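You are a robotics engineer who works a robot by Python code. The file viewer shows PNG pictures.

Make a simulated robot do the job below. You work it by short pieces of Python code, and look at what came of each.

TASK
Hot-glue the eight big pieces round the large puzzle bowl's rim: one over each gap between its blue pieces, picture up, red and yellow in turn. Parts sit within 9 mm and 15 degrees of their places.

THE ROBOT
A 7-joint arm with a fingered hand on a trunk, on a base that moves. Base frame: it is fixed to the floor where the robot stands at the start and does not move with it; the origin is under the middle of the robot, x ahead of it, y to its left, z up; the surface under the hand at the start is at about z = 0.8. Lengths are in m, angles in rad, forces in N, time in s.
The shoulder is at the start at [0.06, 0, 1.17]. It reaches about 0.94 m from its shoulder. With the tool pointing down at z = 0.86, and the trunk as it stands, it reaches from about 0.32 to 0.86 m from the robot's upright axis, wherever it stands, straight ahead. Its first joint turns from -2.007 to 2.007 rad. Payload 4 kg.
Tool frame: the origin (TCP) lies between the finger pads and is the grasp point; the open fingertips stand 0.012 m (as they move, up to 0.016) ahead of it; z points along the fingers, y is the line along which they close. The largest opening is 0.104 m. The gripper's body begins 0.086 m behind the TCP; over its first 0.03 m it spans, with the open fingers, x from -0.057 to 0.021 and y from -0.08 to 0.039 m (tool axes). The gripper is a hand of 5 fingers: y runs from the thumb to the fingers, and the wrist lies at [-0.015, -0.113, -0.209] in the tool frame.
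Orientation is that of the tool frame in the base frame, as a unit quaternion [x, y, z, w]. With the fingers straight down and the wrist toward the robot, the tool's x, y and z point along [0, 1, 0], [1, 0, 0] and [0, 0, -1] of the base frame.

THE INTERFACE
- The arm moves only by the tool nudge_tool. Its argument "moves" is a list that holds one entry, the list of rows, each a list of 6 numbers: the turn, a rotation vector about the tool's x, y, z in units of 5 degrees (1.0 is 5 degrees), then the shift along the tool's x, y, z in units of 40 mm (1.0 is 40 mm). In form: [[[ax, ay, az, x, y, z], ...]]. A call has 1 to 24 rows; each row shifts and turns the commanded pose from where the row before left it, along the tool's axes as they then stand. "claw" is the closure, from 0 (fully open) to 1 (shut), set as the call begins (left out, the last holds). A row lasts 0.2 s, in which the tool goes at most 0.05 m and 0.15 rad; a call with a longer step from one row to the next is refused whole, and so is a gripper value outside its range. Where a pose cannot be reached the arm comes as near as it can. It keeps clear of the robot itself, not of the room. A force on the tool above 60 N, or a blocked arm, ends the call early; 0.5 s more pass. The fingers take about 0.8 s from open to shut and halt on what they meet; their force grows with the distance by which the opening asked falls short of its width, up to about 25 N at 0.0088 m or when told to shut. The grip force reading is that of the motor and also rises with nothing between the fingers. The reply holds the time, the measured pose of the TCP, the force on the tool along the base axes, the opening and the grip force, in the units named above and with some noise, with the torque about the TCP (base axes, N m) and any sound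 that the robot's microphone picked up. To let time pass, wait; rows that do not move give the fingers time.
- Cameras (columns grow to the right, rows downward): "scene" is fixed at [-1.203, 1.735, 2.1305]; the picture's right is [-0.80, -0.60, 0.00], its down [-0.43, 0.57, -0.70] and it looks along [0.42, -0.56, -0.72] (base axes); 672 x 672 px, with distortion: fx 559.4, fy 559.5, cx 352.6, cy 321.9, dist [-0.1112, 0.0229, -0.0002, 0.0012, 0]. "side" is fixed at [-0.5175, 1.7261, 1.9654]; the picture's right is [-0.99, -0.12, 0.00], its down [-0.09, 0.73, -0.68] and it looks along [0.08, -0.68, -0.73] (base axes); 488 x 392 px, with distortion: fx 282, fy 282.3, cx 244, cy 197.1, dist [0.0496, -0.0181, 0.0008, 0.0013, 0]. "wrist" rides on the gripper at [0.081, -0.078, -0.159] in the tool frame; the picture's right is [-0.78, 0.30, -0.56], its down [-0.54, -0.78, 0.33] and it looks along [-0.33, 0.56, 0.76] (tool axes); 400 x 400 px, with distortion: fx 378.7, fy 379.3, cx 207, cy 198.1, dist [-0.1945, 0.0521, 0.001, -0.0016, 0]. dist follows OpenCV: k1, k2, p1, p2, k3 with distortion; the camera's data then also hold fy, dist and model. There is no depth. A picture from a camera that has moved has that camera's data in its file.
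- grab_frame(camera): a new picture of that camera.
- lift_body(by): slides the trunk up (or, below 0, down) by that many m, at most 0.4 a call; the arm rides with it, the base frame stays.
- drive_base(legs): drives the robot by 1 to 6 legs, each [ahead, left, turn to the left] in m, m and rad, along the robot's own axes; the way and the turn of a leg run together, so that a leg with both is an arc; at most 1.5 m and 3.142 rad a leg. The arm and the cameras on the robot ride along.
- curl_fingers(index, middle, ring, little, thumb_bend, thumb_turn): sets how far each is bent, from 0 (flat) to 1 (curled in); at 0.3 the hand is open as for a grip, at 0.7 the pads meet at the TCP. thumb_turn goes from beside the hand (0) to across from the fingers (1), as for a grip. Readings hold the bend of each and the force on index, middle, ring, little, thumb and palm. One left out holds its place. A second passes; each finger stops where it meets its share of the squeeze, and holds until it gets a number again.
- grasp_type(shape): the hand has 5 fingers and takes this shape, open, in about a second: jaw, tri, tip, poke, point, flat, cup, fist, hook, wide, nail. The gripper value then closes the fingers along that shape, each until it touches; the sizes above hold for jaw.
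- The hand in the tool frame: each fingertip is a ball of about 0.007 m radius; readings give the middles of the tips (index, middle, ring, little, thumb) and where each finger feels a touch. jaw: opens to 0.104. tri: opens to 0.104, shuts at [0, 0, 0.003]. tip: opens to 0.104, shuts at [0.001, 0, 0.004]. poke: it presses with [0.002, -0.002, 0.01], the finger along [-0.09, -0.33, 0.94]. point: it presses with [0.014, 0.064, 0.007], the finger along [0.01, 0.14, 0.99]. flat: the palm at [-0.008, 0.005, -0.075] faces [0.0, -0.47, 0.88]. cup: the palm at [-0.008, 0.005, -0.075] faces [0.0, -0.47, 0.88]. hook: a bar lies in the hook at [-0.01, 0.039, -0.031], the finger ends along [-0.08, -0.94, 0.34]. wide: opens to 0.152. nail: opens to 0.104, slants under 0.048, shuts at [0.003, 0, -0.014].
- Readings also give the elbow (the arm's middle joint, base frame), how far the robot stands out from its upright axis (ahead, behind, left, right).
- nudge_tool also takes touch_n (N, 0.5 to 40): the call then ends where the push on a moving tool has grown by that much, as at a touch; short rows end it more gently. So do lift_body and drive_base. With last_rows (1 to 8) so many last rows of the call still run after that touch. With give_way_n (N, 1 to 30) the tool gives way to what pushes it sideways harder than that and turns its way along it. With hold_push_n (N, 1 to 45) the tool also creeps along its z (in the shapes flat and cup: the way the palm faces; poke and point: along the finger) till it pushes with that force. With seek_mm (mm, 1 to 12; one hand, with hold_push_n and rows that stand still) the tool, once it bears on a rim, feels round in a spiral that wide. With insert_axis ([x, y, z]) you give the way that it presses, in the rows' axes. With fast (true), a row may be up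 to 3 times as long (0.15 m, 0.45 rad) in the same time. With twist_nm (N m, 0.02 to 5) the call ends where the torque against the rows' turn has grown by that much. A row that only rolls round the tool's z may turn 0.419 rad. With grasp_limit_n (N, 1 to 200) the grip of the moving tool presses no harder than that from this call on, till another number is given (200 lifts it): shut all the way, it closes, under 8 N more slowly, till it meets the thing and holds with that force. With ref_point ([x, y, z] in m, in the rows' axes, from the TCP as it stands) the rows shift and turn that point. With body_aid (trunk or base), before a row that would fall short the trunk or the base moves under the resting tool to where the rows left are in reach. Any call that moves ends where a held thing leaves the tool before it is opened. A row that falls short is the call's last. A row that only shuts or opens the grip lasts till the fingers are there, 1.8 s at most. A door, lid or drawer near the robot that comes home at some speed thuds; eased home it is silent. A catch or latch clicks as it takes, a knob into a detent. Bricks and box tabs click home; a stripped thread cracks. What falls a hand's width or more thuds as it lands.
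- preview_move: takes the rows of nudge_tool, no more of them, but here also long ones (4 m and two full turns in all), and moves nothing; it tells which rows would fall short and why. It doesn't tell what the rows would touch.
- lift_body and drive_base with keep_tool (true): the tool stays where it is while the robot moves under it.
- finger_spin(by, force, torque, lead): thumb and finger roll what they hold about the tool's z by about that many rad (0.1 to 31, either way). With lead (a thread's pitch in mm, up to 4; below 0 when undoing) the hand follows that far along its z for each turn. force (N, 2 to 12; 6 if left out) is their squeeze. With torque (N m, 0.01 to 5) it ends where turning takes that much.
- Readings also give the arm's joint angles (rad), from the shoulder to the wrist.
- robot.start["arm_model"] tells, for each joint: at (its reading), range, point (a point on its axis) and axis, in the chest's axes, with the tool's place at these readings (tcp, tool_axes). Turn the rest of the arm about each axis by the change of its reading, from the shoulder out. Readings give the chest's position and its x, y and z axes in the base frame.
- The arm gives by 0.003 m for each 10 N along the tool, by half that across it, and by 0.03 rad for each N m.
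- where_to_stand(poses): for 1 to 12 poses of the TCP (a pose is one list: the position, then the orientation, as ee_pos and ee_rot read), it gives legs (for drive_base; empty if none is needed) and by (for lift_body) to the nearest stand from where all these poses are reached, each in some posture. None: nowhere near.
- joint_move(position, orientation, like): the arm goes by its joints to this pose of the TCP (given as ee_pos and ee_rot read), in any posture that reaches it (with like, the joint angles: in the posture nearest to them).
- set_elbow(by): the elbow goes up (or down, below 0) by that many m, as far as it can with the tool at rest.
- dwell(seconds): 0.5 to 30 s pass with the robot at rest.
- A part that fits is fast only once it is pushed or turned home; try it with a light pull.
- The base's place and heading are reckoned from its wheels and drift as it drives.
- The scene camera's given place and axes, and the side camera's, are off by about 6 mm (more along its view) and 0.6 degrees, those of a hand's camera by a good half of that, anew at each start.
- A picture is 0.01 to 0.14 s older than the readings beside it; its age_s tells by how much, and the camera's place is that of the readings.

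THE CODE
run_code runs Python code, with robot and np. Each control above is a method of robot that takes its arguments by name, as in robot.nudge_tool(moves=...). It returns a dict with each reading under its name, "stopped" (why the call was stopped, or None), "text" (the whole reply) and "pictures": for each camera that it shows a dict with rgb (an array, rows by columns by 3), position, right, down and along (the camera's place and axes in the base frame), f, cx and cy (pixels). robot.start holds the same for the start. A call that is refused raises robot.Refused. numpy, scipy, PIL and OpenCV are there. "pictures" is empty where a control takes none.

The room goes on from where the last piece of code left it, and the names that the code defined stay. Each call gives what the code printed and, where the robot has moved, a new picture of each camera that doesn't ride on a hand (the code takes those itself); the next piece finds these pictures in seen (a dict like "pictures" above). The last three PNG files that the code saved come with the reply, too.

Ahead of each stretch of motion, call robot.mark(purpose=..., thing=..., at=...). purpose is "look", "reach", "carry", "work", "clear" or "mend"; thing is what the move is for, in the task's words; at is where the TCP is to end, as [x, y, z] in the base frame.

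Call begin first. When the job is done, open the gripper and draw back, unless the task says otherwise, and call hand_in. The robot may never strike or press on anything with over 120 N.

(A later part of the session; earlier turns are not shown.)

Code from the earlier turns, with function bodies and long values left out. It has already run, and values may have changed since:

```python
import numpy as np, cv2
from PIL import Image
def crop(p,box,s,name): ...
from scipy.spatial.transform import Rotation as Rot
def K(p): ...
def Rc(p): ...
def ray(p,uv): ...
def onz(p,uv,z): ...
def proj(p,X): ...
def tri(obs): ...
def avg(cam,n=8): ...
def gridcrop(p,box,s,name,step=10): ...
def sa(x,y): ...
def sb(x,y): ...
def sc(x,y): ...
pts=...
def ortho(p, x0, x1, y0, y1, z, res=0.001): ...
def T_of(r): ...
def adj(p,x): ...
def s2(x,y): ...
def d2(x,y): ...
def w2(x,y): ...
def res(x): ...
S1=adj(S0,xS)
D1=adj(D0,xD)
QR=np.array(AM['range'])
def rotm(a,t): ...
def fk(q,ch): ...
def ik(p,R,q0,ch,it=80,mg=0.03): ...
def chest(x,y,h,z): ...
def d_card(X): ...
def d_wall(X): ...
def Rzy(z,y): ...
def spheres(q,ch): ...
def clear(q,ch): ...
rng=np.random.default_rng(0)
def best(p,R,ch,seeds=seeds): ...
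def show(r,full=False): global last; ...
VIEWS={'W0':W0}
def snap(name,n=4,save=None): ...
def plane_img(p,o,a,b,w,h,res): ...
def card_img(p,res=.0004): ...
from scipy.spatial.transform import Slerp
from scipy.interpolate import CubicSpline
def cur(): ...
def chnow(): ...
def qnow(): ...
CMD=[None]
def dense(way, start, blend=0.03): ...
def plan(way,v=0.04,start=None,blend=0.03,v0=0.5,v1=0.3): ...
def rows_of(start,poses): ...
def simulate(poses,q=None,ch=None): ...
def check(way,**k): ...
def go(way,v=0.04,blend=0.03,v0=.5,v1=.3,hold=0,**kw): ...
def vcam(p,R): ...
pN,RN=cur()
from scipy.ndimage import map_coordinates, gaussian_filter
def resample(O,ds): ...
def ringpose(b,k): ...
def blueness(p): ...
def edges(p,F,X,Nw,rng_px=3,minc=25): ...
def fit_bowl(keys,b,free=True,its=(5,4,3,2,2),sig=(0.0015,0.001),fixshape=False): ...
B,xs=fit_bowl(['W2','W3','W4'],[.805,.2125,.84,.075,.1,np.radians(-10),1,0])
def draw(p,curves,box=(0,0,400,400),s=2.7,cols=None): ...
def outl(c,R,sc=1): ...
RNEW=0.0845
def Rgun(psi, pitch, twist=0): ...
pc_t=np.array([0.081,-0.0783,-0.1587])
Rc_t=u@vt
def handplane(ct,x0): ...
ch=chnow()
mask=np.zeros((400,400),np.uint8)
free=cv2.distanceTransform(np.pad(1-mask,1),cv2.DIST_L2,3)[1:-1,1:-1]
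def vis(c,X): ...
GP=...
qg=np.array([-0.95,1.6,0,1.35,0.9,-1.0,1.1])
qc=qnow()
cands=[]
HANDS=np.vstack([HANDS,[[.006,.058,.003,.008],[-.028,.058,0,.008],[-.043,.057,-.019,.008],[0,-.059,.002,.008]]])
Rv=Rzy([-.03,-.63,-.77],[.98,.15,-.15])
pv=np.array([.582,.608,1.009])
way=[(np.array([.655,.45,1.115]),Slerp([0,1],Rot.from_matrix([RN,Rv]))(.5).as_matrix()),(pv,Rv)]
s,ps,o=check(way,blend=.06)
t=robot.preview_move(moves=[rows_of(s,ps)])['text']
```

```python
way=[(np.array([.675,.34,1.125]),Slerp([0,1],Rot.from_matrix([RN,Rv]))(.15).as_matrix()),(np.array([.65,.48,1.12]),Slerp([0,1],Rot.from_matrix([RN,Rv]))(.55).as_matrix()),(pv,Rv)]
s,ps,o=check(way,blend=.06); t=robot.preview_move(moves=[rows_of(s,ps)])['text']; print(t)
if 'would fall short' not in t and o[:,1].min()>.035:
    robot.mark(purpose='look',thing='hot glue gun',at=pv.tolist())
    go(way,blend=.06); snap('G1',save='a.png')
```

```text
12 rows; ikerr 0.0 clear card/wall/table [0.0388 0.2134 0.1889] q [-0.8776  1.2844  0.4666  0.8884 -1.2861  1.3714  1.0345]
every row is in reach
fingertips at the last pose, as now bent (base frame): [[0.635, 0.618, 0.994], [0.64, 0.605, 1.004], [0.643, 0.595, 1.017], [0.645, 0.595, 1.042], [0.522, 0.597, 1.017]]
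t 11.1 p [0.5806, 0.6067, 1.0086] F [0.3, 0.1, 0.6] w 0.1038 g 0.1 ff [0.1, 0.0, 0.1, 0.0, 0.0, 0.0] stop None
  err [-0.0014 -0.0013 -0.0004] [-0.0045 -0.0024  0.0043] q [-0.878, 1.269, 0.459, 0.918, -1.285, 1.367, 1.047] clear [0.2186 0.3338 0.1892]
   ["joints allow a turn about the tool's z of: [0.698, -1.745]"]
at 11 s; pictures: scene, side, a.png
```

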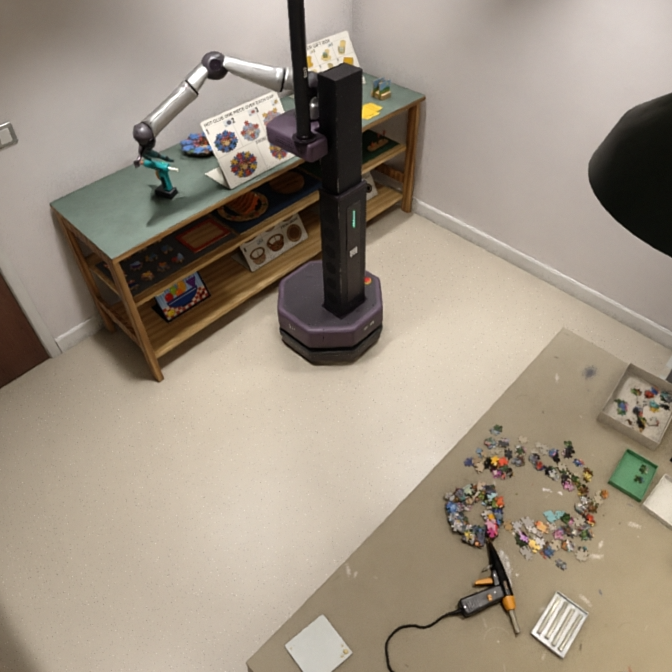

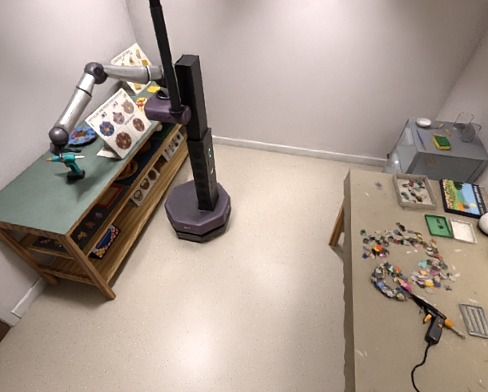

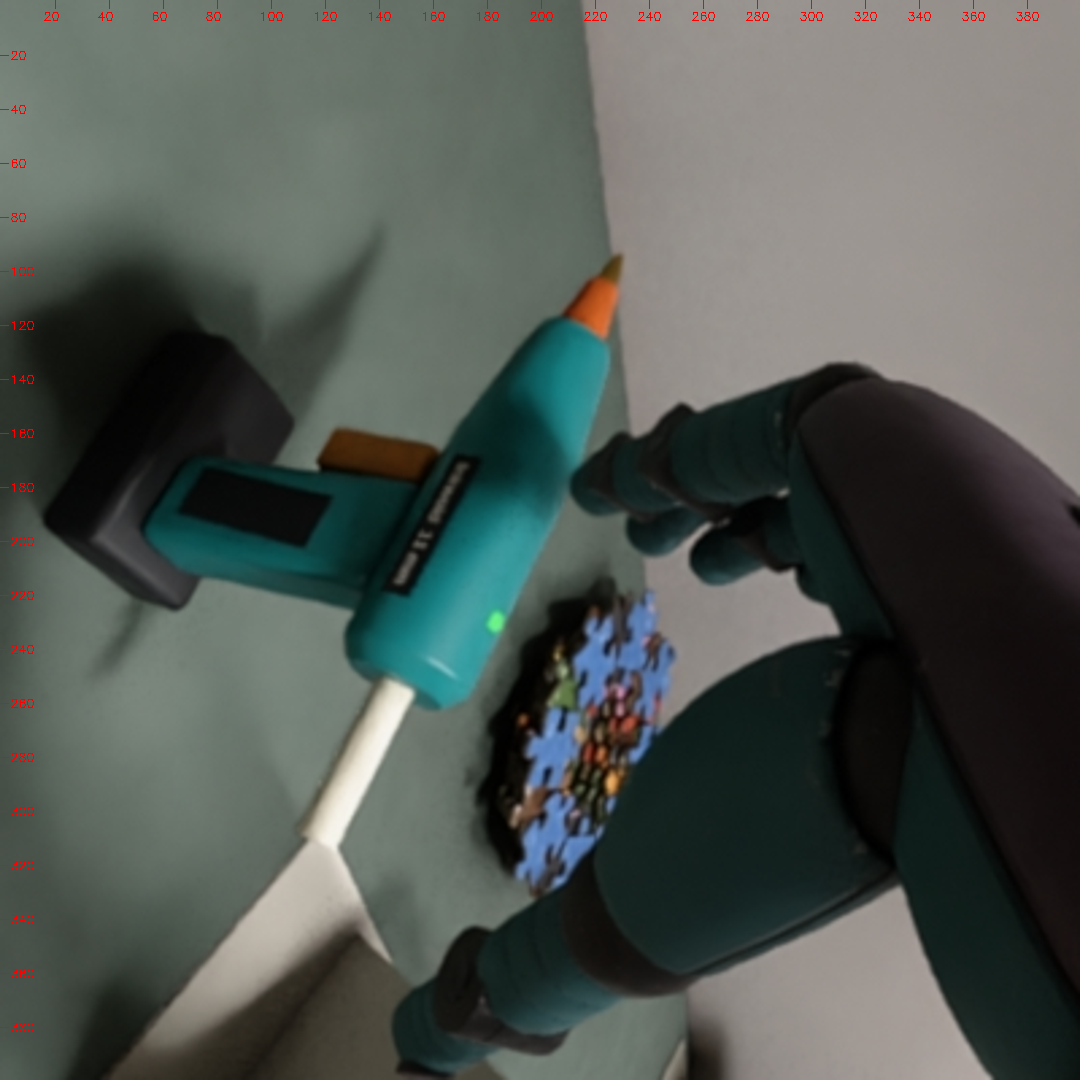

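```python
G1=VIEWS['G1']
for n,uv,z in(('BLb',(45,520),.797),('FLb',(172,332),.797),('BLt',(112,548),.821),('BRt',(180,608),.821),('FRt',(293,425),.821),('FLt',(225,340),.821),('foot',(322,832),.797),('wall1',(582,0),.797),('wall2',(632,415),.797),('wall3',(688,1030),.797)):
    print(n,onz(G1,w2(*uv),z))
for n,uv in(('nozzle',(620,255)),('nozbase',(587,328)),('stick',(318,833)),('back',(394,688)),('trigbot',(330,450))):
    print(n,tri([(G1,w2(*uv)),(S1,pts[n][0]),(D1,pts[n][1])]))
print('led',tri([(G1,w2(496,622)),(S1,sa(330,432))]))
I=(255*(G1['rgb']/255.)**.55).astype(np.uint8); G1b=dict(G1,rgb=I)
gridcrop(G1b,(5,85,245,325),4.5,'a.png',20)
B2,xs2=fit_bowl(['W2','W3','W4','G1'],B)
Image.fromarray(draw(G1b,[outl(*ringpose(B,k),B[6]) for k in range(8)],(170,205,270,340),7)).save('b.png')
```

```text
BLb [0.6058 0.5841 0.797 ]
FLb [0.6824 0.6071 0.797 ]
BLt [0.6102 0.574  0.821 ]
BRt [0.6196 0.5365 0.821 ]
FRt [0.6973 0.5584 0.821 ]
FLt [0.6849 0.6044 0.821 ]
foot [0.6303 0.36   0.797 ]
wall1 [1.0096 0.6214 0.797 ]
wall2 [0.9789 0.3551 0.797 ]
wall3 [ 0.8687 -0.4635  0.797 ]
nozzle (array([0.7427, 0.6108, 0.9438]), [3.05, 0.73, 0.07])
nozbase (array([0.7171, 0.6008, 0.9439]), [1.86, 0.25, 0.13])
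stick (array([0.5656, 0.5387, 0.9293]), [1.86, 0.54, 0.68])
back (array([0.6041, 0.5602, 0.9375]), [0.26, 0.09, 0.1])
trigbot (array([0.673 , 0.5743, 0.8677]), [1.28, 0.18, 0.36])
led (array([0.6325, 0.5621, 0.9516]), [1.76, 0.32])
bowl [ 0.8071  0.2106  0.8355  0.078   0.0057 -0.1778  1.0065  0.0003] deg [  0.3281 -10.1873] n [837, 1054, 1096, 596] med 0.26760178172316035
[[ 0.0001  0.0004 -0.0002  0.      0.0001 -0.0001]
 [-0.0003  0.0012  0.0005  0.0001 -0.0001 -0.0001]
 [-0.0009  0.     -0.0001  0.0001 -0.0001  0.0013]
 [-0.0004  0.0008 -0.0002 -0.0009  0.0001 -0.    ]]
at 11 s; pictures: a.png, b.png
```

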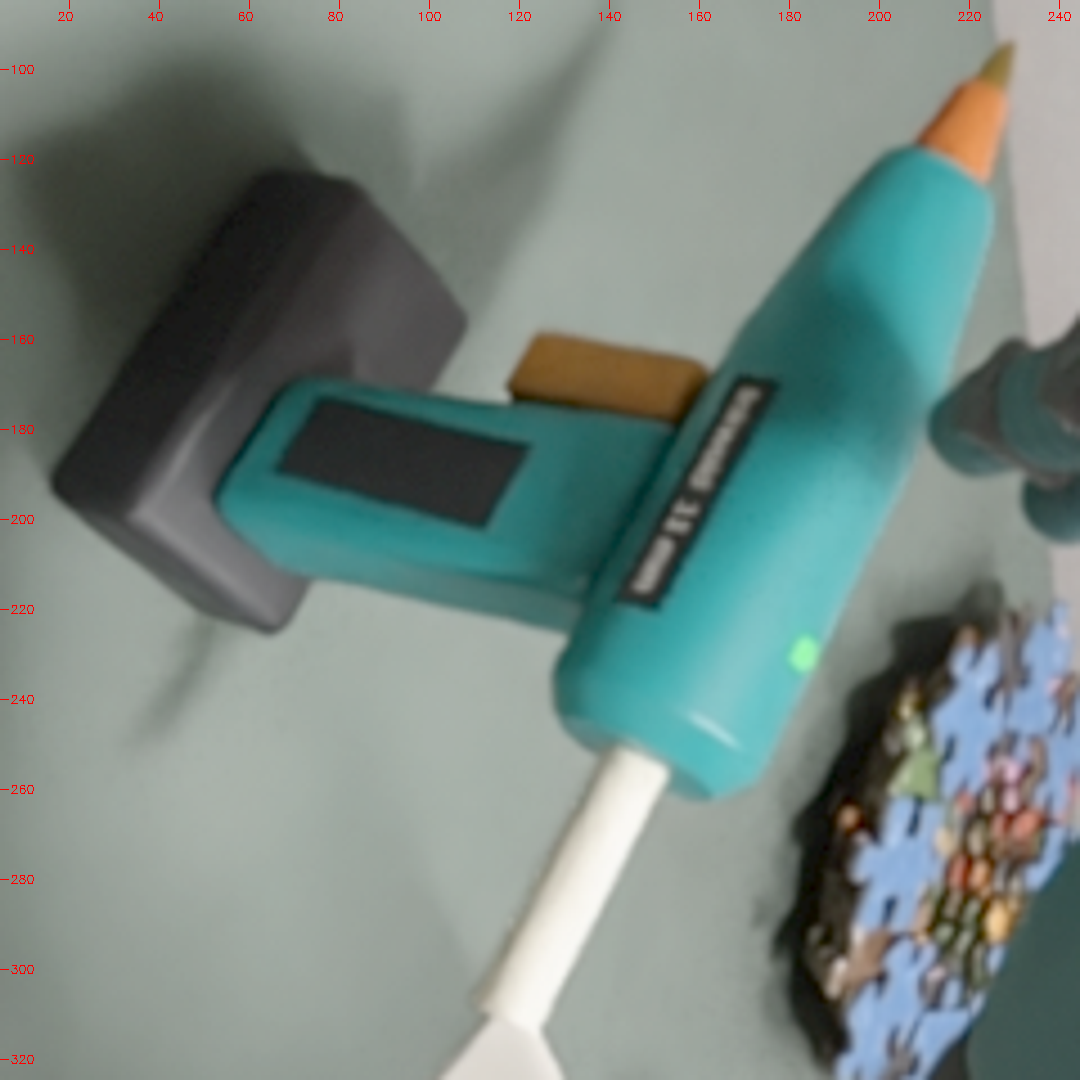

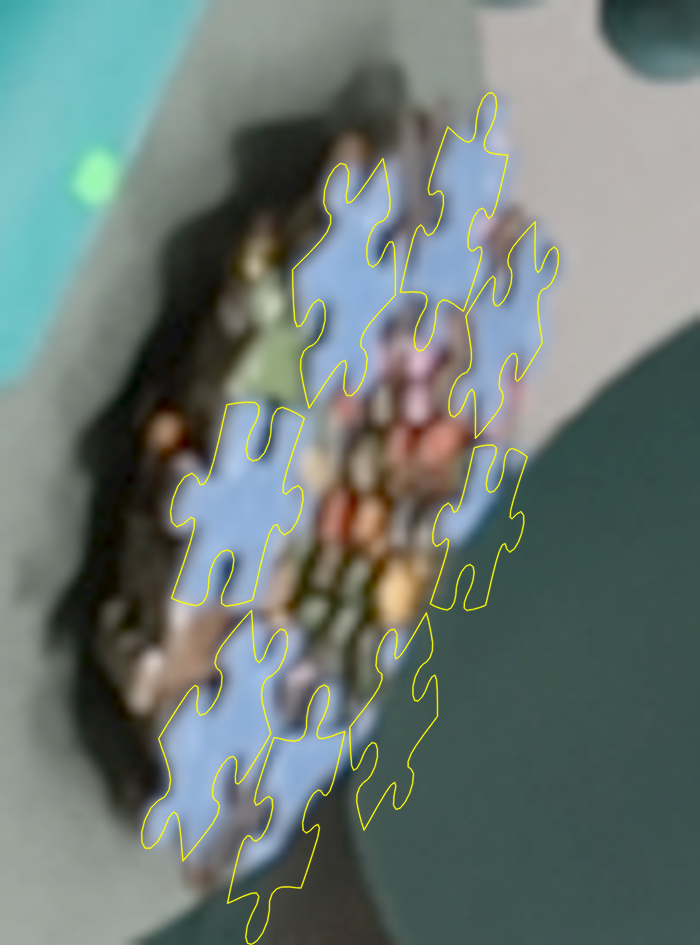

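```python
B=B2.copy()
def g1(x,y): return (5+x/4.5-.5,85+y/4.5-.5)
for z in (.930,.935,.940):
    a=onz(G1,g1(1011,43),z);b=onz(G1,g1(515,1012),z);c=onz(G1,g1(640,765),z);d=(a-b)/np.linalg.norm(a-b)
    print(z,a,b,c,np.degrees(np.arctan2(d[1],d[0])),'off',np.cross(d,np.array([.6515,.5713,z])-b)[2],[ (proj(cm,a)-pts['nozzle'][i]).round(1) for i,cm in enumerate((S1,D1))],[ (proj(cm,b)-pts['stick'][i]).round(1) for i,cm in enumerate((S1,D1))])
GO=np.array([.6515,.5713,.797]); GPSI=np.radians(16.5); GR=Rot.from_euler('z',GPSI).as_matrix()
def gunplane(p,y,GO,GR,res=.00024):
    im=plane_img(p,GO+GR@[-.12,y,.18],GR[:,0],-GR[:,2],.25,.2,res)
    for x in np.arange(-.12,.13,.02):
        X=int((x+.12)/res);cv2.line(im,(X,0),(X,1000),(255,255,0),1);cv2.putText(im,f'{x*1000:.0f}',(X+2,14),0,.5,(255,0,0),1)
    for z in np.arange(.16,-.01,-.02):
        Y=int((.18-z)/res);cv2.line(im,(0,Y),(1200,Y),(255,255,0),1);cv2.putText(im,f'{z*1000:.0f}',(2,Y-2),0,.5,(255,0,0),1)
    return im
Image.fromarray(gunplane(G1b,0,GO,GR)).save('a.png');Image.fromarray(gunplane(G1b,.013,GO,GR)).save('b.png');Image.fromarray(gunplane(D1,0,GO,GR)).save('c.png')
```

```text
0.93 [0.7711 0.5963 0.93  ] [0.567  0.5373 0.93  ] [0.6104 0.5497 0.93  ] 16.152392305006174 off 0.009198682648012282 [array([-1.1, -1. ]), array([-1.9, -0.1])] [array([ 0.5, -0.2]), array([-0.8, -0.3])]
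0.935 [0.7624 0.6013 0.935 ] [0.5647 0.544  0.935 ] [0.6067 0.556  0.935 ] 16.152392305006167 off 0.002055803458651022 [array([-1.1, -0.9]), array([-1.5, -0.1])] [array([-0.6, -0.4]), array([-1.4, -0.2])]
0.94 [0.7538 0.6062 0.94  ] [0.5624 0.5508 0.94  ] [0.603  0.5624 0.94  ] 16.152392305006178 off -0.005087075730710166 [array([-1.1, -0.9]), array([-1. , -0.1])] [array([-1.8, -0.5]), array([-2. , -0.2])]
at 11 s; pictures: a.png, b.png, c.png
```

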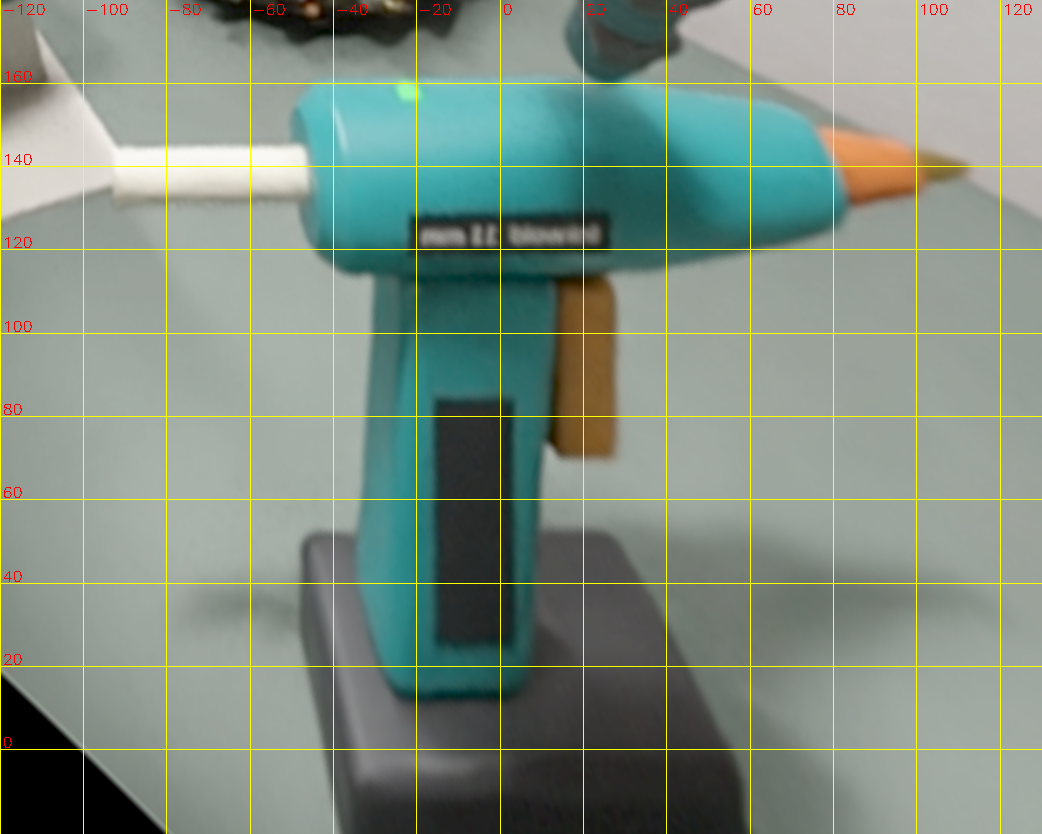

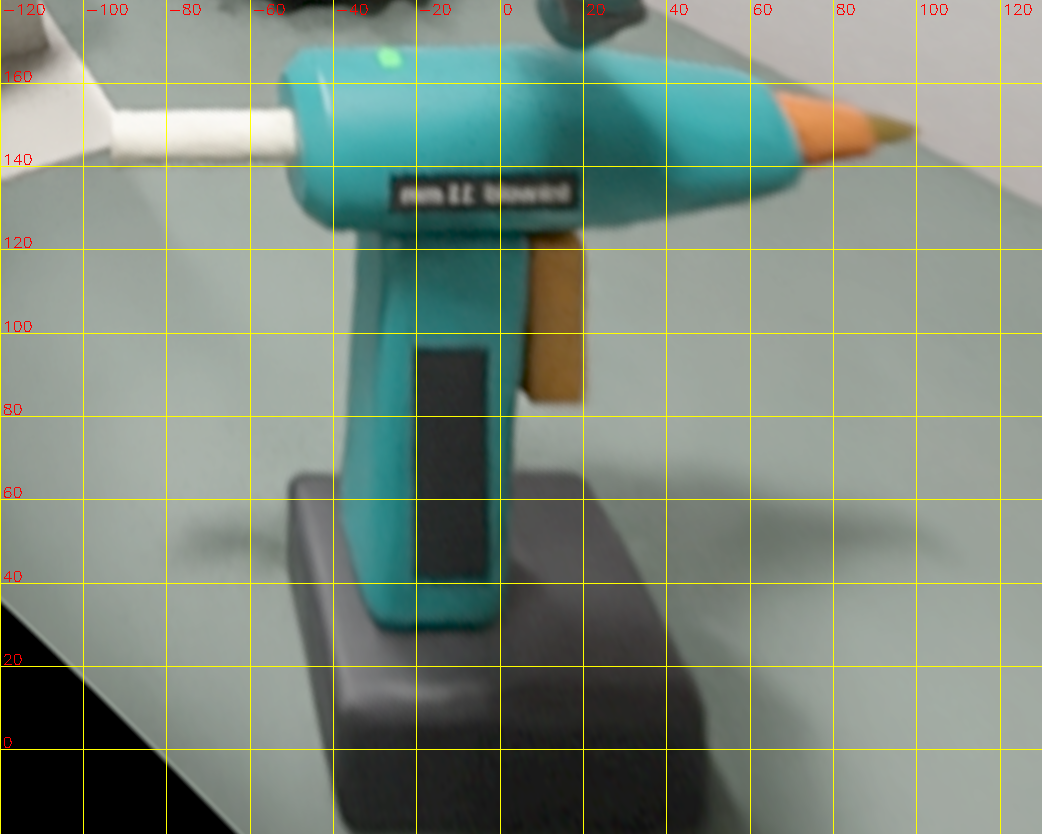

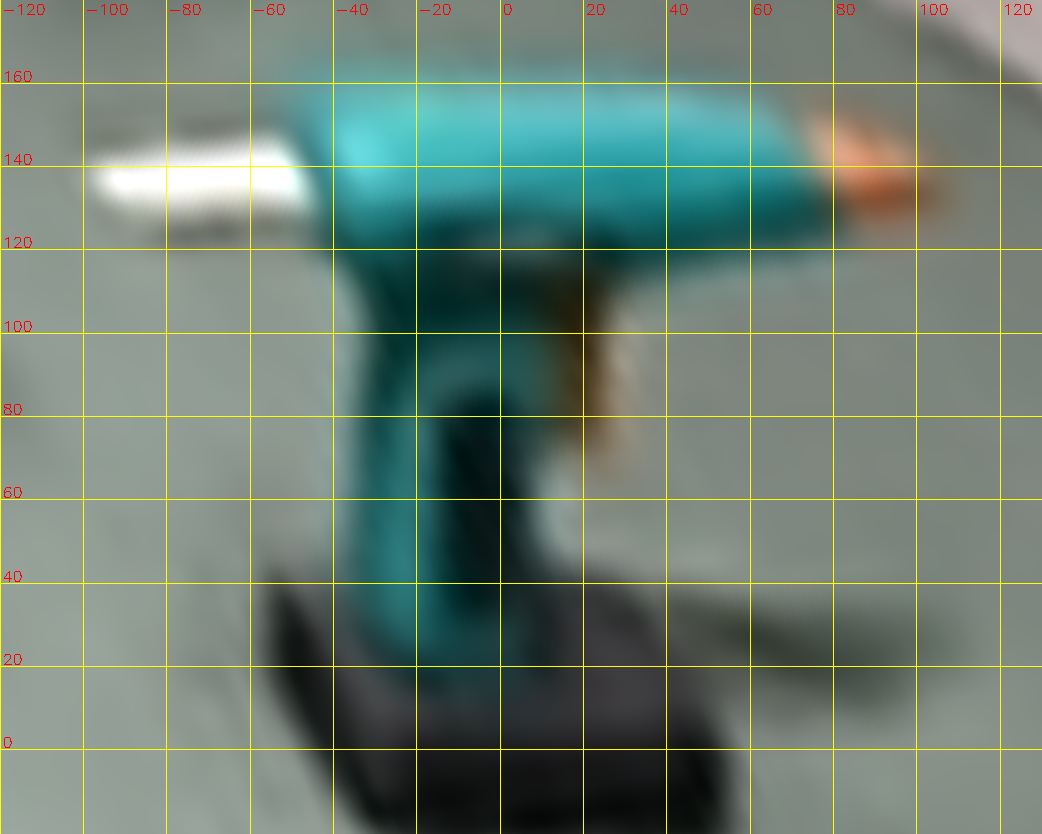

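```python
robot.mark(purpose='look',thing='hot glue gun',at=pv.tolist())
show(robot.curl_fingers(index=0.85,middle=0.77,ring=1.0,little=0.92,thumb_bend=0.1,thumb_turn=0.85),True)
h=snap('H1'); hb=dict(h,rgb=(255*(h['rgb']/255.)**.5).astype(np.uint8)); gridcrop(hb,(0,0,400,400),2.7,'a.png',20)
ct=vcam(np.zeros(3),np.eye(3)); ct['rgb']=hb['rgb']; Image.fromarray(handplane(ct,.009)).save('b.png')
print(proj(ct,np.array(last['fingertips']))*2.7)
```

```text
clock: 12.6
ee_pos: [0.5802, 0.6059, 1.0074]
ee_rot: [0.594, 0.73, -0.27, 0.202]
contact_force: [0.6, 0.1, 0.0]
mean force: [-0.21, 0.07, -0.22]
ft_torque: [-0.02, -0.01, 0.01]
grip_width: 0.0641
grasp_force: 0.0
shape: fingers
bend: [0.71, 0.73, 0.73, 0.72, 0.18, 0.81]
finger forces: [0.0, 0.1, 0.0, 0.1, 0.0, 0.1]
fingertips: [[0.0057, 0.0032, 0.0028], [-0.011, 0.0034, -0.0045], [-0.0253, 0.0013, -0.0072], [-0.0403, 0.0048, -0.0129], [0.0239, -0.0742, -0.0053]]
joint angles: [-0.878, 1.269, 0.459, 0.92, -1.285, 1.365, 1.049]
elbow: [0.3628, 0.4295, 1.3717]
trunk travel left (down, up): [-0.849, 0.141]
robot x, y, heading: [0.0622, 0.2033, -0.111]
stands out: [0.523, 0.276, 0.607, 0.276]
chest position: [0.0638, 0.2065, 1.2689]
chest axes: [[0.9938, -0.1115, -0.0013], [0.1115, 0.9938, -0.0026], [0.0016, 0.0024, 1.0]]
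[[ 520.0052  698.1335]
 [ 609.72    731.0165]
 [ 670.9938  771.951 ]
 [ 749.2737  784.845 ]
 [ 282.6585 1078.3001]]
at 13 s; pictures: scene, side, a.png, b.png
```

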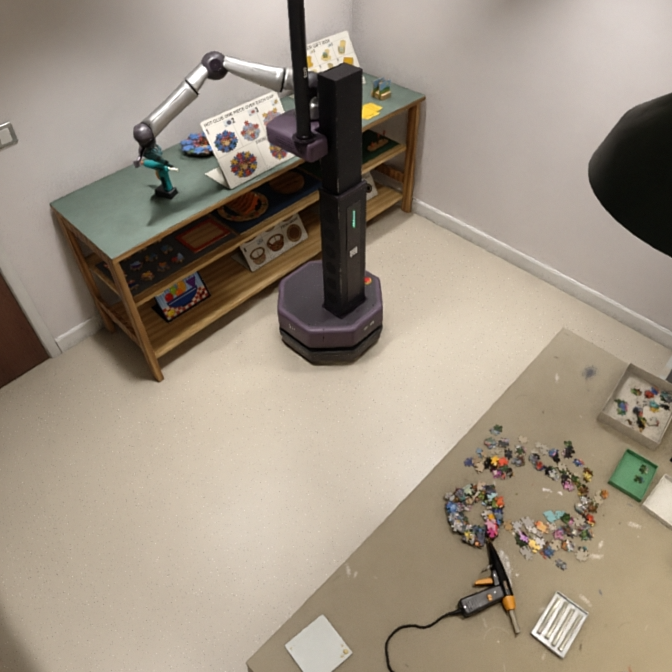

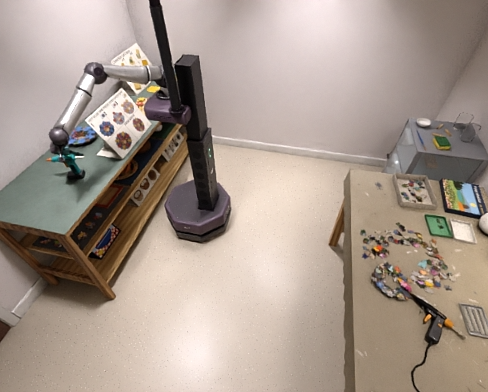

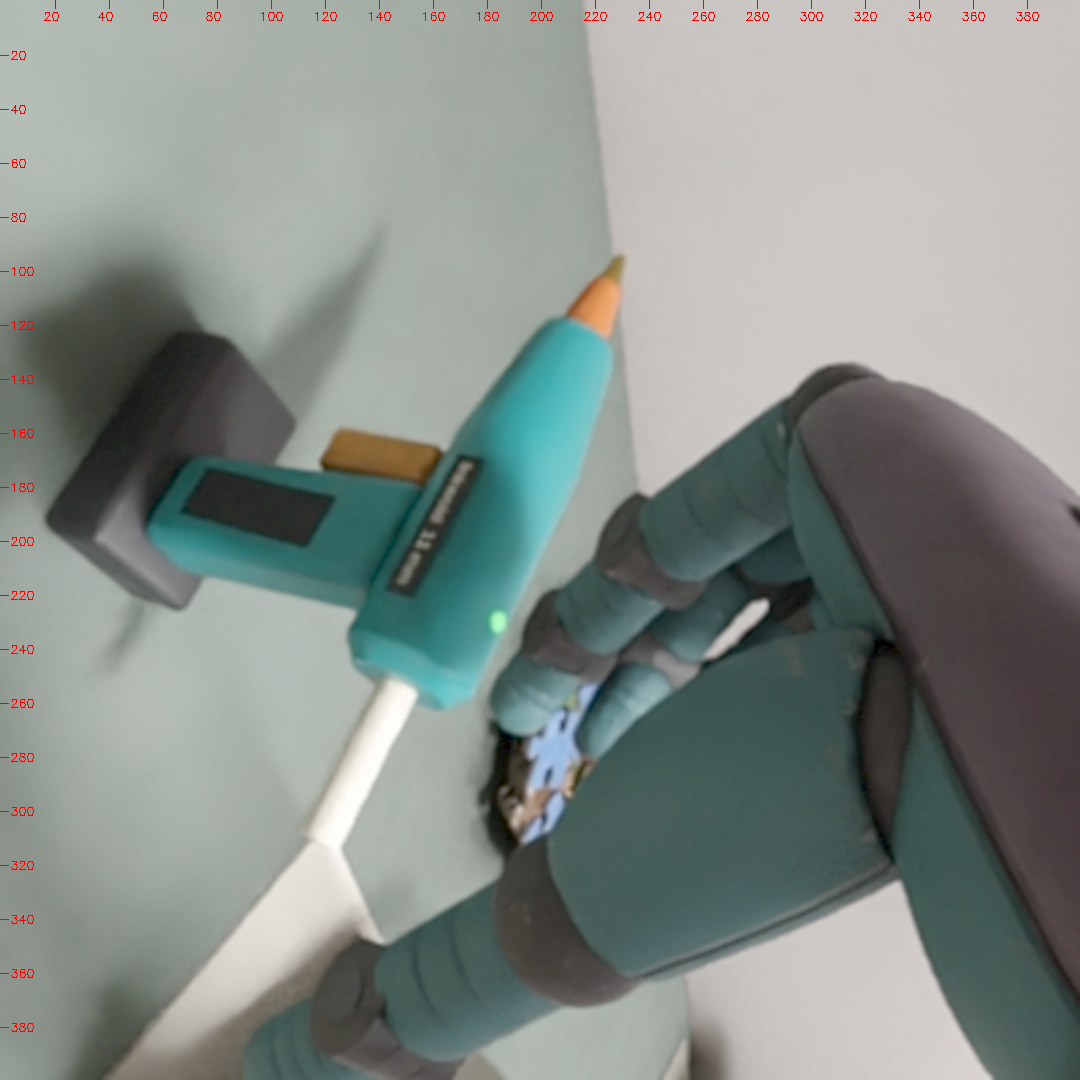

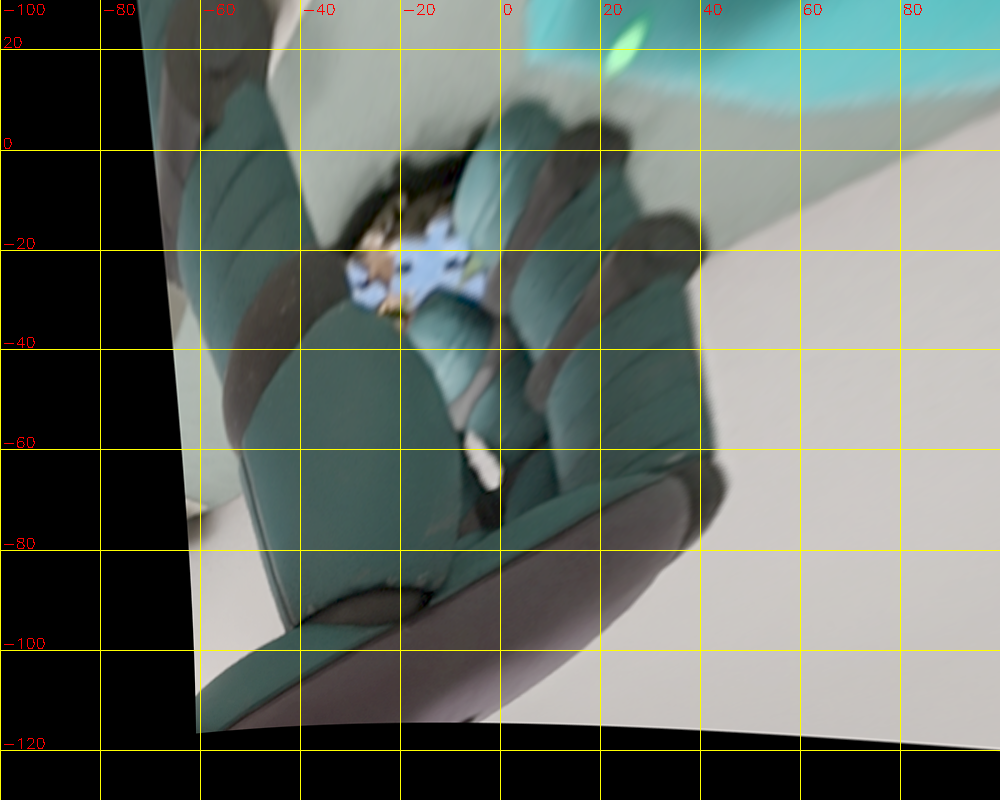

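```python
show(robot.dwell(seconds=0.5),True)
def handpics(name):
    h=snap(name); hb=dict(h,rgb=(255*(h['rgb']/255.)**.5).astype(np.uint8)); gridcrop(hb,(0,0,400,400),2.7,'a.png',20)
    ct=vcam(np.zeros(3),np.eye(3)); ct['rgb']=hb['rgb']; Image.fromarray(handplane(ct,.009)).save('b.png')
    print(proj(ct,np.array(last['fingertips']))*2.7)
handpics('H2')
```

```text
clock: 13.1
ee_pos: [0.5802, 0.6059, 1.0074]
ee_rot: [0.594, 0.73, -0.27, 0.202]
contact_force: [-0.2, -0.3, 0.3]
mean force: [-0.03, 0.1, 0.16]
ft_torque: [0.04, -0.01, 0.03]
grip_width: 0.0583
grasp_force: 0.0
shape: fingers
bend: [0.74, 0.77, 0.81, 0.78, 0.16, 0.81]
finger forces: [0.0, 0.0, 0.0, 0.1, 0.0, 0.1]
fingertips: [[0.0046, -0.0041, -0.0013], [-0.0098, -0.006, -0.0085], [-0.0253, -0.0152, -0.0196], [-0.0354, -0.01, -0.0205], [0.0239, -0.0742, -0.0053]]
joint angles: [-0.878, 1.269, 0.459, 0.92, -1.285, 1.365, 1.049]
elbow: [0.3628, 0.4295, 1.3717]
trunk travel left (down, up): [-0.849, 0.141]
robot x, y, heading: [0.0622, 0.2033, -0.111]
stands out: [0.517, 0.276, 0.607, 0.276]
chest position: [0.0637, 0.2065, 1.2689]
chest axes: [[0.9938, -0.1115, -0.0013], [0.1115, 0.9938, -0.0026], [0.0016, 0.0024, 1.0]]
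[[ 523.9498  730.4025]
 [ 603.7773  768.8122]
 [ 693.1523  844.0428]
 [ 742.8365  839.6784]
 [ 282.6585 1078.3001]]
at 13 s; pictures: scene, side, a.png, b.png
```

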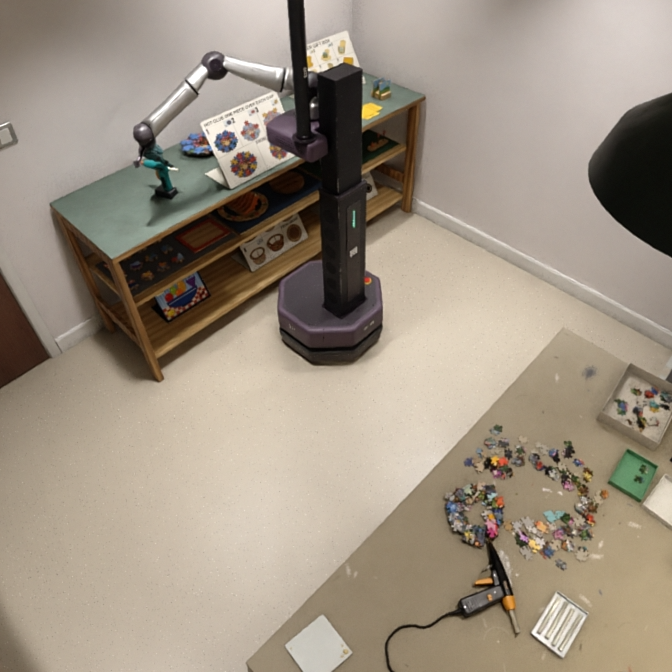

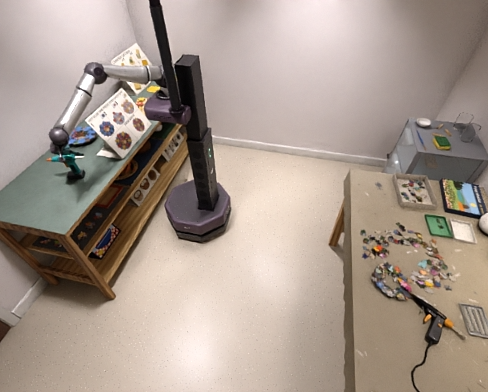

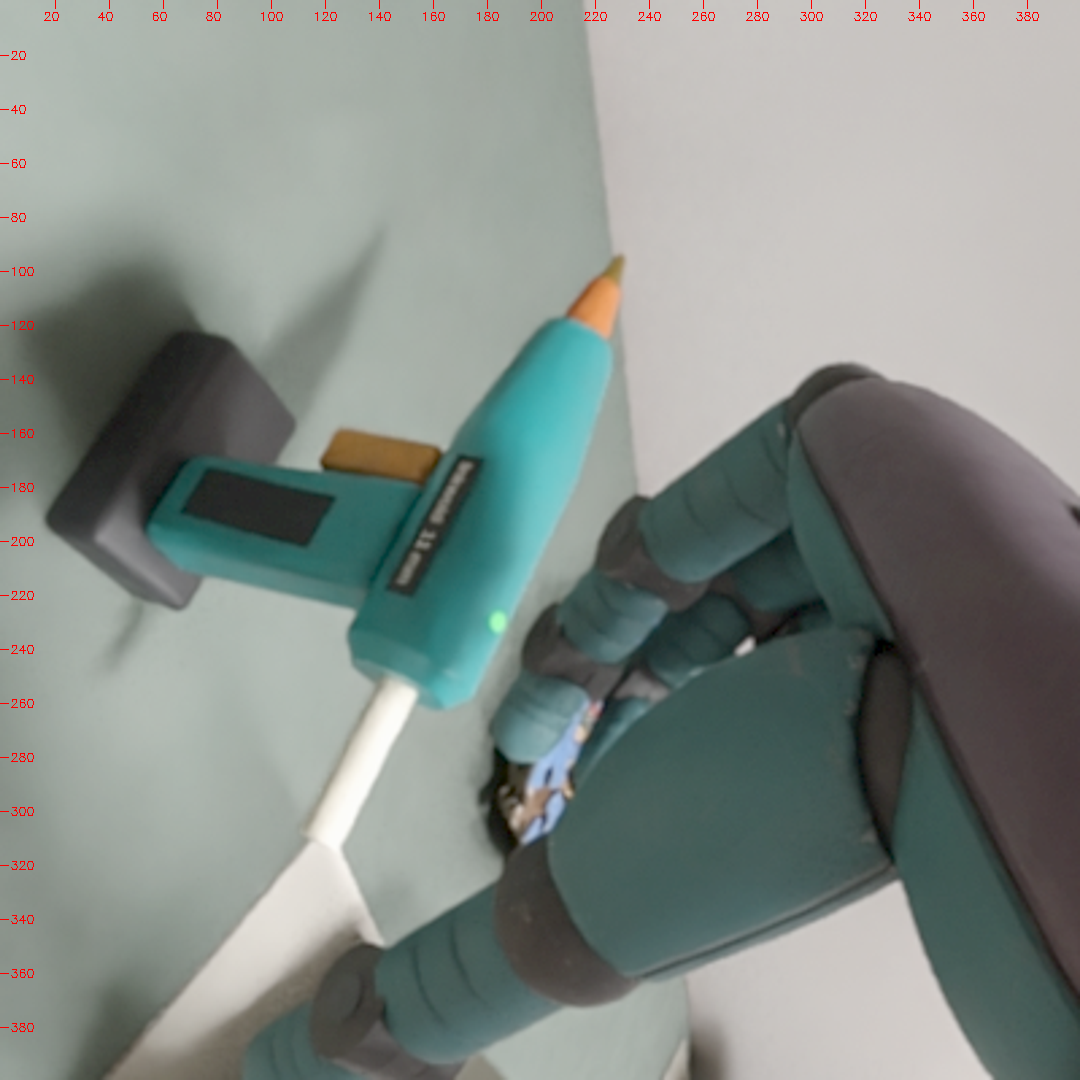

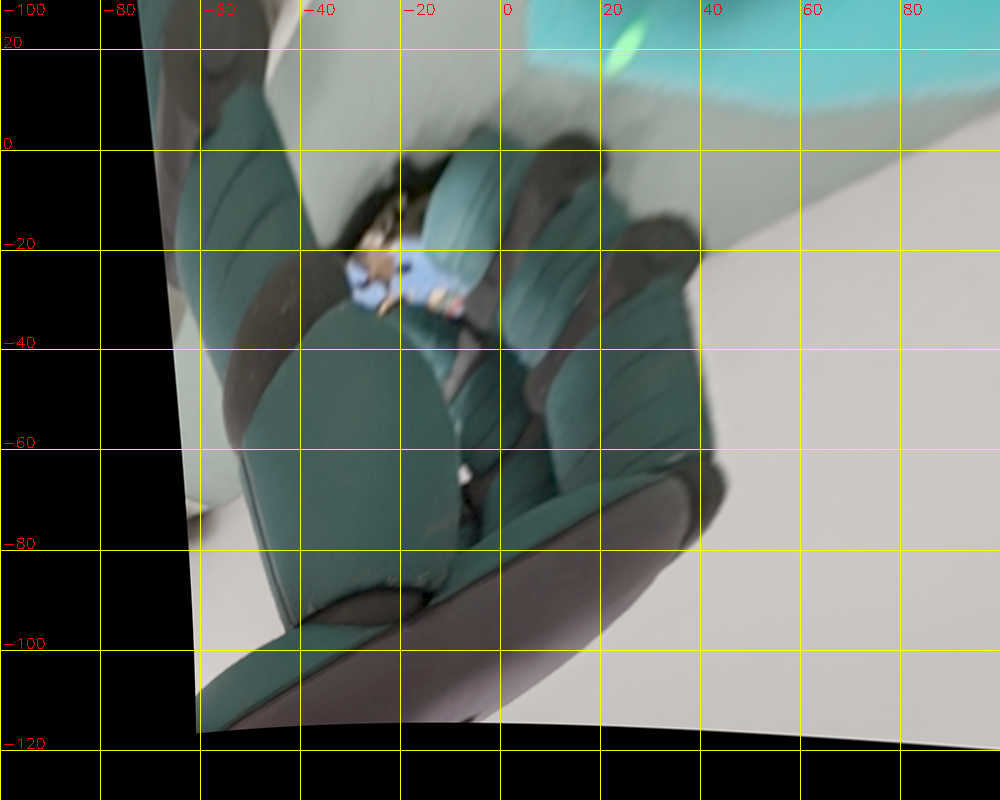

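```python
ch=chnow()
def flip(q):
    q=q.copy(); q[4]+=np.pi*(-1 if q[4]>0 else 1); q[5]*=-1; q[6]+=np.pi*(-1 if q[6]>0 else 1); return q
def top_sol(p,R,ch=None,q3=0.):
    # solve with joint 3 held, wrist unlimited
    ch=ch or chnow(); w=p+R@np.array([-.015,-.1135,-.209])-ch[0]; a=np.arctan2(*(ch[1].T@w-[.059,0,0])[[1,0]])
    bestq=None
    for s in ([0,.8,0],[1.5,.8,0],[-1.5,.8,0],[0,.8,2],[0,.8,-2],[3,.8,0]):
        q=np.r_[-a,1.1,q3,1.2,s]
        for k in range(60):
            pp,RR,Ps,As=fk(q,ch); e=np.r_[p-pp,0.3*Rot.from_matrix(R@RR.T).as_rotvec()]
            if np.linalg.norm(e)<2e-4: break
            J=np.vstack([np.cross(As,pp-Ps).T,0.3*As.T]); J[:,2]=0
            dq=J.T@np.linalg.solve(J@J.T+2e-4*np.eye(6),e); q+=dq*min(1,.4/np.abs(dq).max()); q[3]=max(q[3],.05)
        if np.linalg.norm(e)<1e-3:
            q[4:]=(q[4:]+np.pi)%(2*np.pi)-np.pi
            return q if q[5]>0 else flip(q)
    return None
def gun_grasp(GO,GPSI,tau=0.,pitch=np.radians(8),h=(-.007,-.058),zl=.078):
    R=Rgun(GPSI,pitch,tau); GRm=Rot.from_euler('z',GPSI).as_matrix()
    hc=GO+GRm@np.array([-.013,0,zl+.038*np.tan(pitch)])
    return hc-R@np.array([0,h[0],h[1]]),R
def pr(n,p,R):
    q=top_sol(p,R)
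    print(n,p.round(3),'--' if q is None else (q.round(2),flip(q)[4:].round(2),np.round(clear(q,ch),3)))
pg,Rg=gun_grasp(GO,GPSI); pr('grasp',pg,Rg); pr('pre',pg-.09*GR[:,0],Rg)
TG=(Rg.T@(GO-pg),Rg.T@GR)  # gun in tool
NOZ=np.array([.113,0,.139])
def glue_pose(X,psi,th,TG,roll=0):
    Rgn=Rot.from_euler('ZYX',[psi,th,roll]).as_matrix(); R=Rgn@TG[1].T; return X-R@(TG[0]+TG[1]@NOZ),R
def gap(k):
    a=B[5]+np.pi/8+k*np.pi/4; er=np.array([np.cos(a),np.sin(a),0]); return np.array([B[0],B[1],B[2]])+RNEW*er,er,np.cross([0,0,1],er)
for k in (0,2,4,6):
    c,er,et=gap(k)
    for psi in (-30,0,30,60,90): pr(f'glue{k} psi{psi}',*glue_pose(c-.015*er,np.radians(psi),np.radians(80),TG))
def Rdown(yaw): return Rzy([0,0,-1],[np.cos(yaw),np.sin(yaw),0])
for yaw in (-78,-14,38,102): pr(f'pick {yaw}',np.array([.56,-.2,.825]),Rdown(np.radians(yaw)))
```

```text
grasp [0.696 0.577 0.872] (array([-1.01,  1.87,  0.  ,  0.62, -1.75,  1.29, -2.3 ]), array([ 1.39, -1.29,  0.85]), array([0.165, 0.256, 0.027]))
pre [0.61  0.552 0.872] (array([-1.12,  1.73,  0.  ,  1.03, -1.72,  1.39, -2.03]), array([ 1.42, -1.39,  1.11]), array([0.115, 0.338, 0.027]))
glue0 psi-30 [0.807 0.257 0.892] --
glue0 psi0 [0.8   0.218 0.892] (array([-0.31,  1.64,  0.  ,  0.35, -0.66,  1.33,  2.  ]), array([ 2.48, -1.33, -1.14]), array([0.067, 0.054, 0.084]))
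glue0 psi30 [0.814 0.182 0.892] (array([-0.22,  1.43,  0.  ,  0.82, -0.87,  0.78,  1.77]), array([ 2.27, -0.78, -1.37]), array([0.083, 0.079, 0.084]))
glue0 psi60 [0.844 0.157 0.892] (array([-0.1 ,  1.4 ,  0.  ,  0.87, -0.8 ,  0.39,  1.21]), array([ 2.34, -0.39, -1.93]), array([0.088, 0.031, 0.084]))
glue0 psi90 [0.882 0.151 0.892] (array([-0.  ,  1.54,  0.  ,  0.57,  0.25,  0.4 , -0.29]), array([-2.89, -0.4 ,  2.85]), array([ 0.09 , -0.016,  0.084]))
glue2 psi-30 [0.724 0.31  0.892] (array([-0.44,  1.71,  0.  ,  0.2 , -0.43,  1.71,  2.48]), array([ 2.71, -1.71, -0.66]), array([0.048, 0.106, 0.084]))
glue2 psi0 [0.718 0.271 0.892] (array([-0.42,  1.38,  0.  ,  0.93, -0.69,  1.14,  2.29]), array([ 2.45, -1.14, -0.85]), array([0.052, 0.142, 0.084]))
glue2 psi30 [0.731 0.235 0.892] (array([-0.34,  1.25,  0.  ,  1.23, -1.05,  0.71,  2.13]), array([ 2.1 , -0.71, -1.02]), array([0.031, 0.167, 0.084]))
glue2 psi60 [0.761 0.21  0.892] (array([-0.2 ,  1.23,  0.  ,  1.3 , -1.43,  0.33,  1.95]), array([ 1.71, -0.33, -1.19]), array([0.036, 0.119, 0.084]))
glue2 psi90 [0.799 0.204 0.892] (array([-0.08,  1.29,  0.  ,  1.14,  0.66,  0.08, -0.66]), array([-2.49, -0.08,  2.49]), array([0.065, 0.072, 0.084]))
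glue4 psi-30 [0.671 0.227 0.892] (array([-0.34,  1.38,  0.  ,  0.93, -0.49,  1.32,  2.58]), array([ 2.65, -1.32, -0.56]), array([0.062, 0.149, 0.084]))
glue4 psi0 [0.665 0.189 0.892] (array([-0.31,  1.22,  0.  ,  1.31, -0.84,  0.92,  2.41]), array([ 2.3 , -0.92, -0.73]), array([0.018, 0.186, 0.084]))
glue4 psi30 [0.678 0.152 0.892] (array([-0.2 ,  1.15,  0.  ,  1.51, -1.35,  0.58,  2.36]), array([ 1.79, -0.58, -0.79]), array([-0.005,  0.21 ,  0.084]))
glue4 psi60 [0.708 0.128 0.892] (array([-0.04,  1.15,  0.  ,  1.52, -2.08,  0.27,  2.49]), array([ 1.06, -0.27, -0.65]), array([0.001, 0.162, 0.084]))
glue4 psi90 [0.746 0.121 0.892] (array([ 0.08,  1.21,  0.  ,  1.35,  1.89,  0.15, -2.03]), array([-1.25, -0.15,  1.11]), array([0.035, 0.116, 0.084]))
glue6 psi-30 [0.754 0.174 0.892] (array([-0.24,  1.69,  0.  ,  0.25, -0.52,  1.6 ,  2.32]), array([ 2.62, -1.6 , -0.82]), array([0.063, 0.061, 0.084]))
glue6 psi0 [0.747 0.136 0.892] (array([-0.19,  1.38,  0.  ,  0.92, -0.78,  1.03,  2.15]), array([ 2.36, -1.03, -1.  ]), array([0.079, 0.097, 0.084]))
glue6 psi30 [0.761 0.099 0.892] (array([-0.09,  1.29,  0.  ,  1.15, -1.09,  0.6 ,  1.93]), array([ 2.05, -0.6 , -1.21]), array([0.064, 0.122, 0.084]))
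glue6 psi60 [0.791 0.075 0.892] (array([ 0.04,  1.29,  0.  ,  1.13, -1.12,  0.21,  1.43]), array([ 2.02, -0.21, -1.71]), array([0.068, 0.074, 0.084]))
glue6 psi90 [0.829 0.068 0.892] (array([ 0.14,  1.41,  0.  ,  0.87,  0.65,  0.3 , -0.81]), array([-2.49, -0.3 ,  2.33]), array([0.087, 0.028, 0.084]))
pick -78 [ 0.56  -0.2    0.825] (array([ 0.52,  1.34,  0.  ,  1.34, -1.7 ,  0.42,  2.33]), array([ 1.44, -0.42, -0.81]), array([-0.001,  0.259,  0.017]))
pick -14 [ 0.56  -0.2    0.825] (array([ 0.76,  1.36,  0.  ,  1.3 ,  1.74,  0.37, -2.28]), array([-1.4 , -0.37,  0.87]), array([0.033, 0.268, 0.017]))
pick 38 [ 0.56  -0.2    0.825] (array([ 0.82,  1.54,  0.  ,  0.8 ,  0.81,  0.99, -2.12]), array([-2.34, -0.99,  1.02]), array([0.123, 0.254, 0.017]))
pick 102 [ 0.56  -0.2    0.825] --
at 13 s; pictures: none, as the robot has not moved
```

```python
def gun_spheres(GO,GRm):
    L=[[x,0,.139,.02] for x in np.arange(-.03,.07,.02)]+[[x,0,.139,.007] for x in (-.09,-.08,-.07,-.06,.09,.1,.108)]+[[-.013,0,z,.02] for z in np.arange(.04,.12,.02)]+[[x,y,.014,.02] for x in(-.026,0,.026) for y in(-.01,.01)]
    L=np.array(L); return np.c_[L[:,:3]@GRm.T+GO,L[:,3]]
GS=gun_spheres(GO,GR)
def d_gun(q,GS):
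    S=spheres(q,ch); return (np.linalg.norm(S[:,None,:3]-GS[:,:3],axis=2)-S[:,3:]-GS[:,3]).min()
def jpath(qs,n=None):
    qs=np.array(qs); d=np.r_[0,np.cumsum(np.linalg.norm(np.diff(qs,axis=0),axis=1))]
    sp=CubicSpline(d,qs,bc_type='natural') if len(qs)>2 else (lambda t: qs[0]+np.outer(t,qs[1]-qs[0])/d[-1])
    return sp(np.linspace(0,d[-1],n or 40))
def jway(Q,end=None,start=None):
    start=start or CMD[0] or cur(); W=[fk(q,ch)[:2] for q in Q]; n=len(W)
    d0=start[0]-W[0][0]; r0=Rot.from_matrix(start[1]@W[0][1].T).as_rotvec()
    d1=np.zeros(3) if end is None else end[0]-W[-1][0]; r1=np.zeros(3) if end is None else Rot.from_matrix(end[1]@W[-1][1].T).as_rotvec()
    return [(W[i][0]+d0*(1-f)+d1*f,Rot.from_rotvec(r0*(1-f)+r1*f).as_matrix()@W[i][1]) for i,f in enumerate(np.linspace(0,1,n))][1:]
ppre=pg-.16*GR[:,0]+[0,0,.02]; qpre=flip(top_sol(ppre,Rg)); print(qpre)
q0=qnow()
for mid in (None,[-1.15,1.25,.2,1.2,.07,0,1.15],[-1.1,1.1,.2,1.45,.07,0,1.15]):
    Q=jpath([q0,qpre] if mid is None else [q0,mid,qpre])
    print('gun',np.round(min(d_gun(q,GS) for q in Q),3),np.array([clear(q,ch) for q in Q]).min(0),[fk(q,ch)[0].round(2).tolist() for q in Q[::6]])
    way=jway(Q,(ppre,Rg)); s,ps,o=check(way,blend=0,v=.045)
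    print(robot.preview_move(moves=[rows_of(s,ps)[:24]])['text'][:400])
```

```text
[-1.226   1.627   0.      1.2948  1.5034 -1.4413  1.2684]
gun 0.027 [ 0.0759  0.3344 -0.0107] [[0.58, 0.61, 1.01], [0.48, 0.69, 0.9], [0.4, 0.77, 0.86], [0.39, 0.83, 0.85], [0.44, 0.83, 0.85], [0.52, 0.75, 0.85], [0.55, 0.61, 0.87]]
28 rows; ikerr 0.0386 clear card/wall/table [ 0.0884  0.3441 -0.0105] q [-1.9248  2.6753 -2.055   1.2899  1.3333  1.195   2.972 ]
every row is in reach
fingertips at the last pose, as now bent (base frame): [[0.546, 0.629, 0.869], [0.535, 0.626, 0.857], [0.516, 0.627, 0.847], [0.515, 0.623, 0.837], [0.512, 0.684, 0.9]]
gun 0.028 [0.0759 0.3344 0.0377] [[0.58, 0.61, 1.01], [0.47, 0.71, 0.95], [0.37, 0.8, 0.93], [0.35, 0.87, 0.94], [0.4, 0.88, 0.94], [0.5, 0.79, 0.91], [0.55, 0.62, 0.89]]
28 rows; ikerr 0.0386 clear card/wall/table [0.0884 0.3473 0.0378] q [-1.9248  2.6753 -2.055   1.2899  1.3333  1.195   2.972 ]
every row is in reach
fingertips at the last pose, as now bent (base frame): [[0.541, 0.645, 0.895], [0.53, 0.643, 0.883], [0.512, 0.643, 0.873], [0.511, 0.639, 0.863], [0.505, 0.699, 0.927]]
gun 0.02 [0.0759 0.3344 0.0453] [[0.58, 0.61, 1.01], [0.46, 0.68, 0.96], [0.36, 0.75, 0.95], [0.34, 0.8, 0.96], [0.4, 0.82, 0.95], [0.5, 0.75, 0.92], [0.55, 0.61, 0.9]]
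28 rows; ikerr 0.0002 clear card/wall/table [0.076  0.3486 0.0456] q [-1.693   1.775  -0.6057  1.2942  2.2253 -0.9757  1.1195]
every row is in reach
fingertips at the last pose, as now bent (base frame): [[0.542, 0.631, 0.903], [0.531, 0.629, 0.891], [0.512, 0.629, 0.882], [0.511, 0.625, 0.872], [0.506, 0.687, 0.934]]
at 13 s; pictures: scene, side
```

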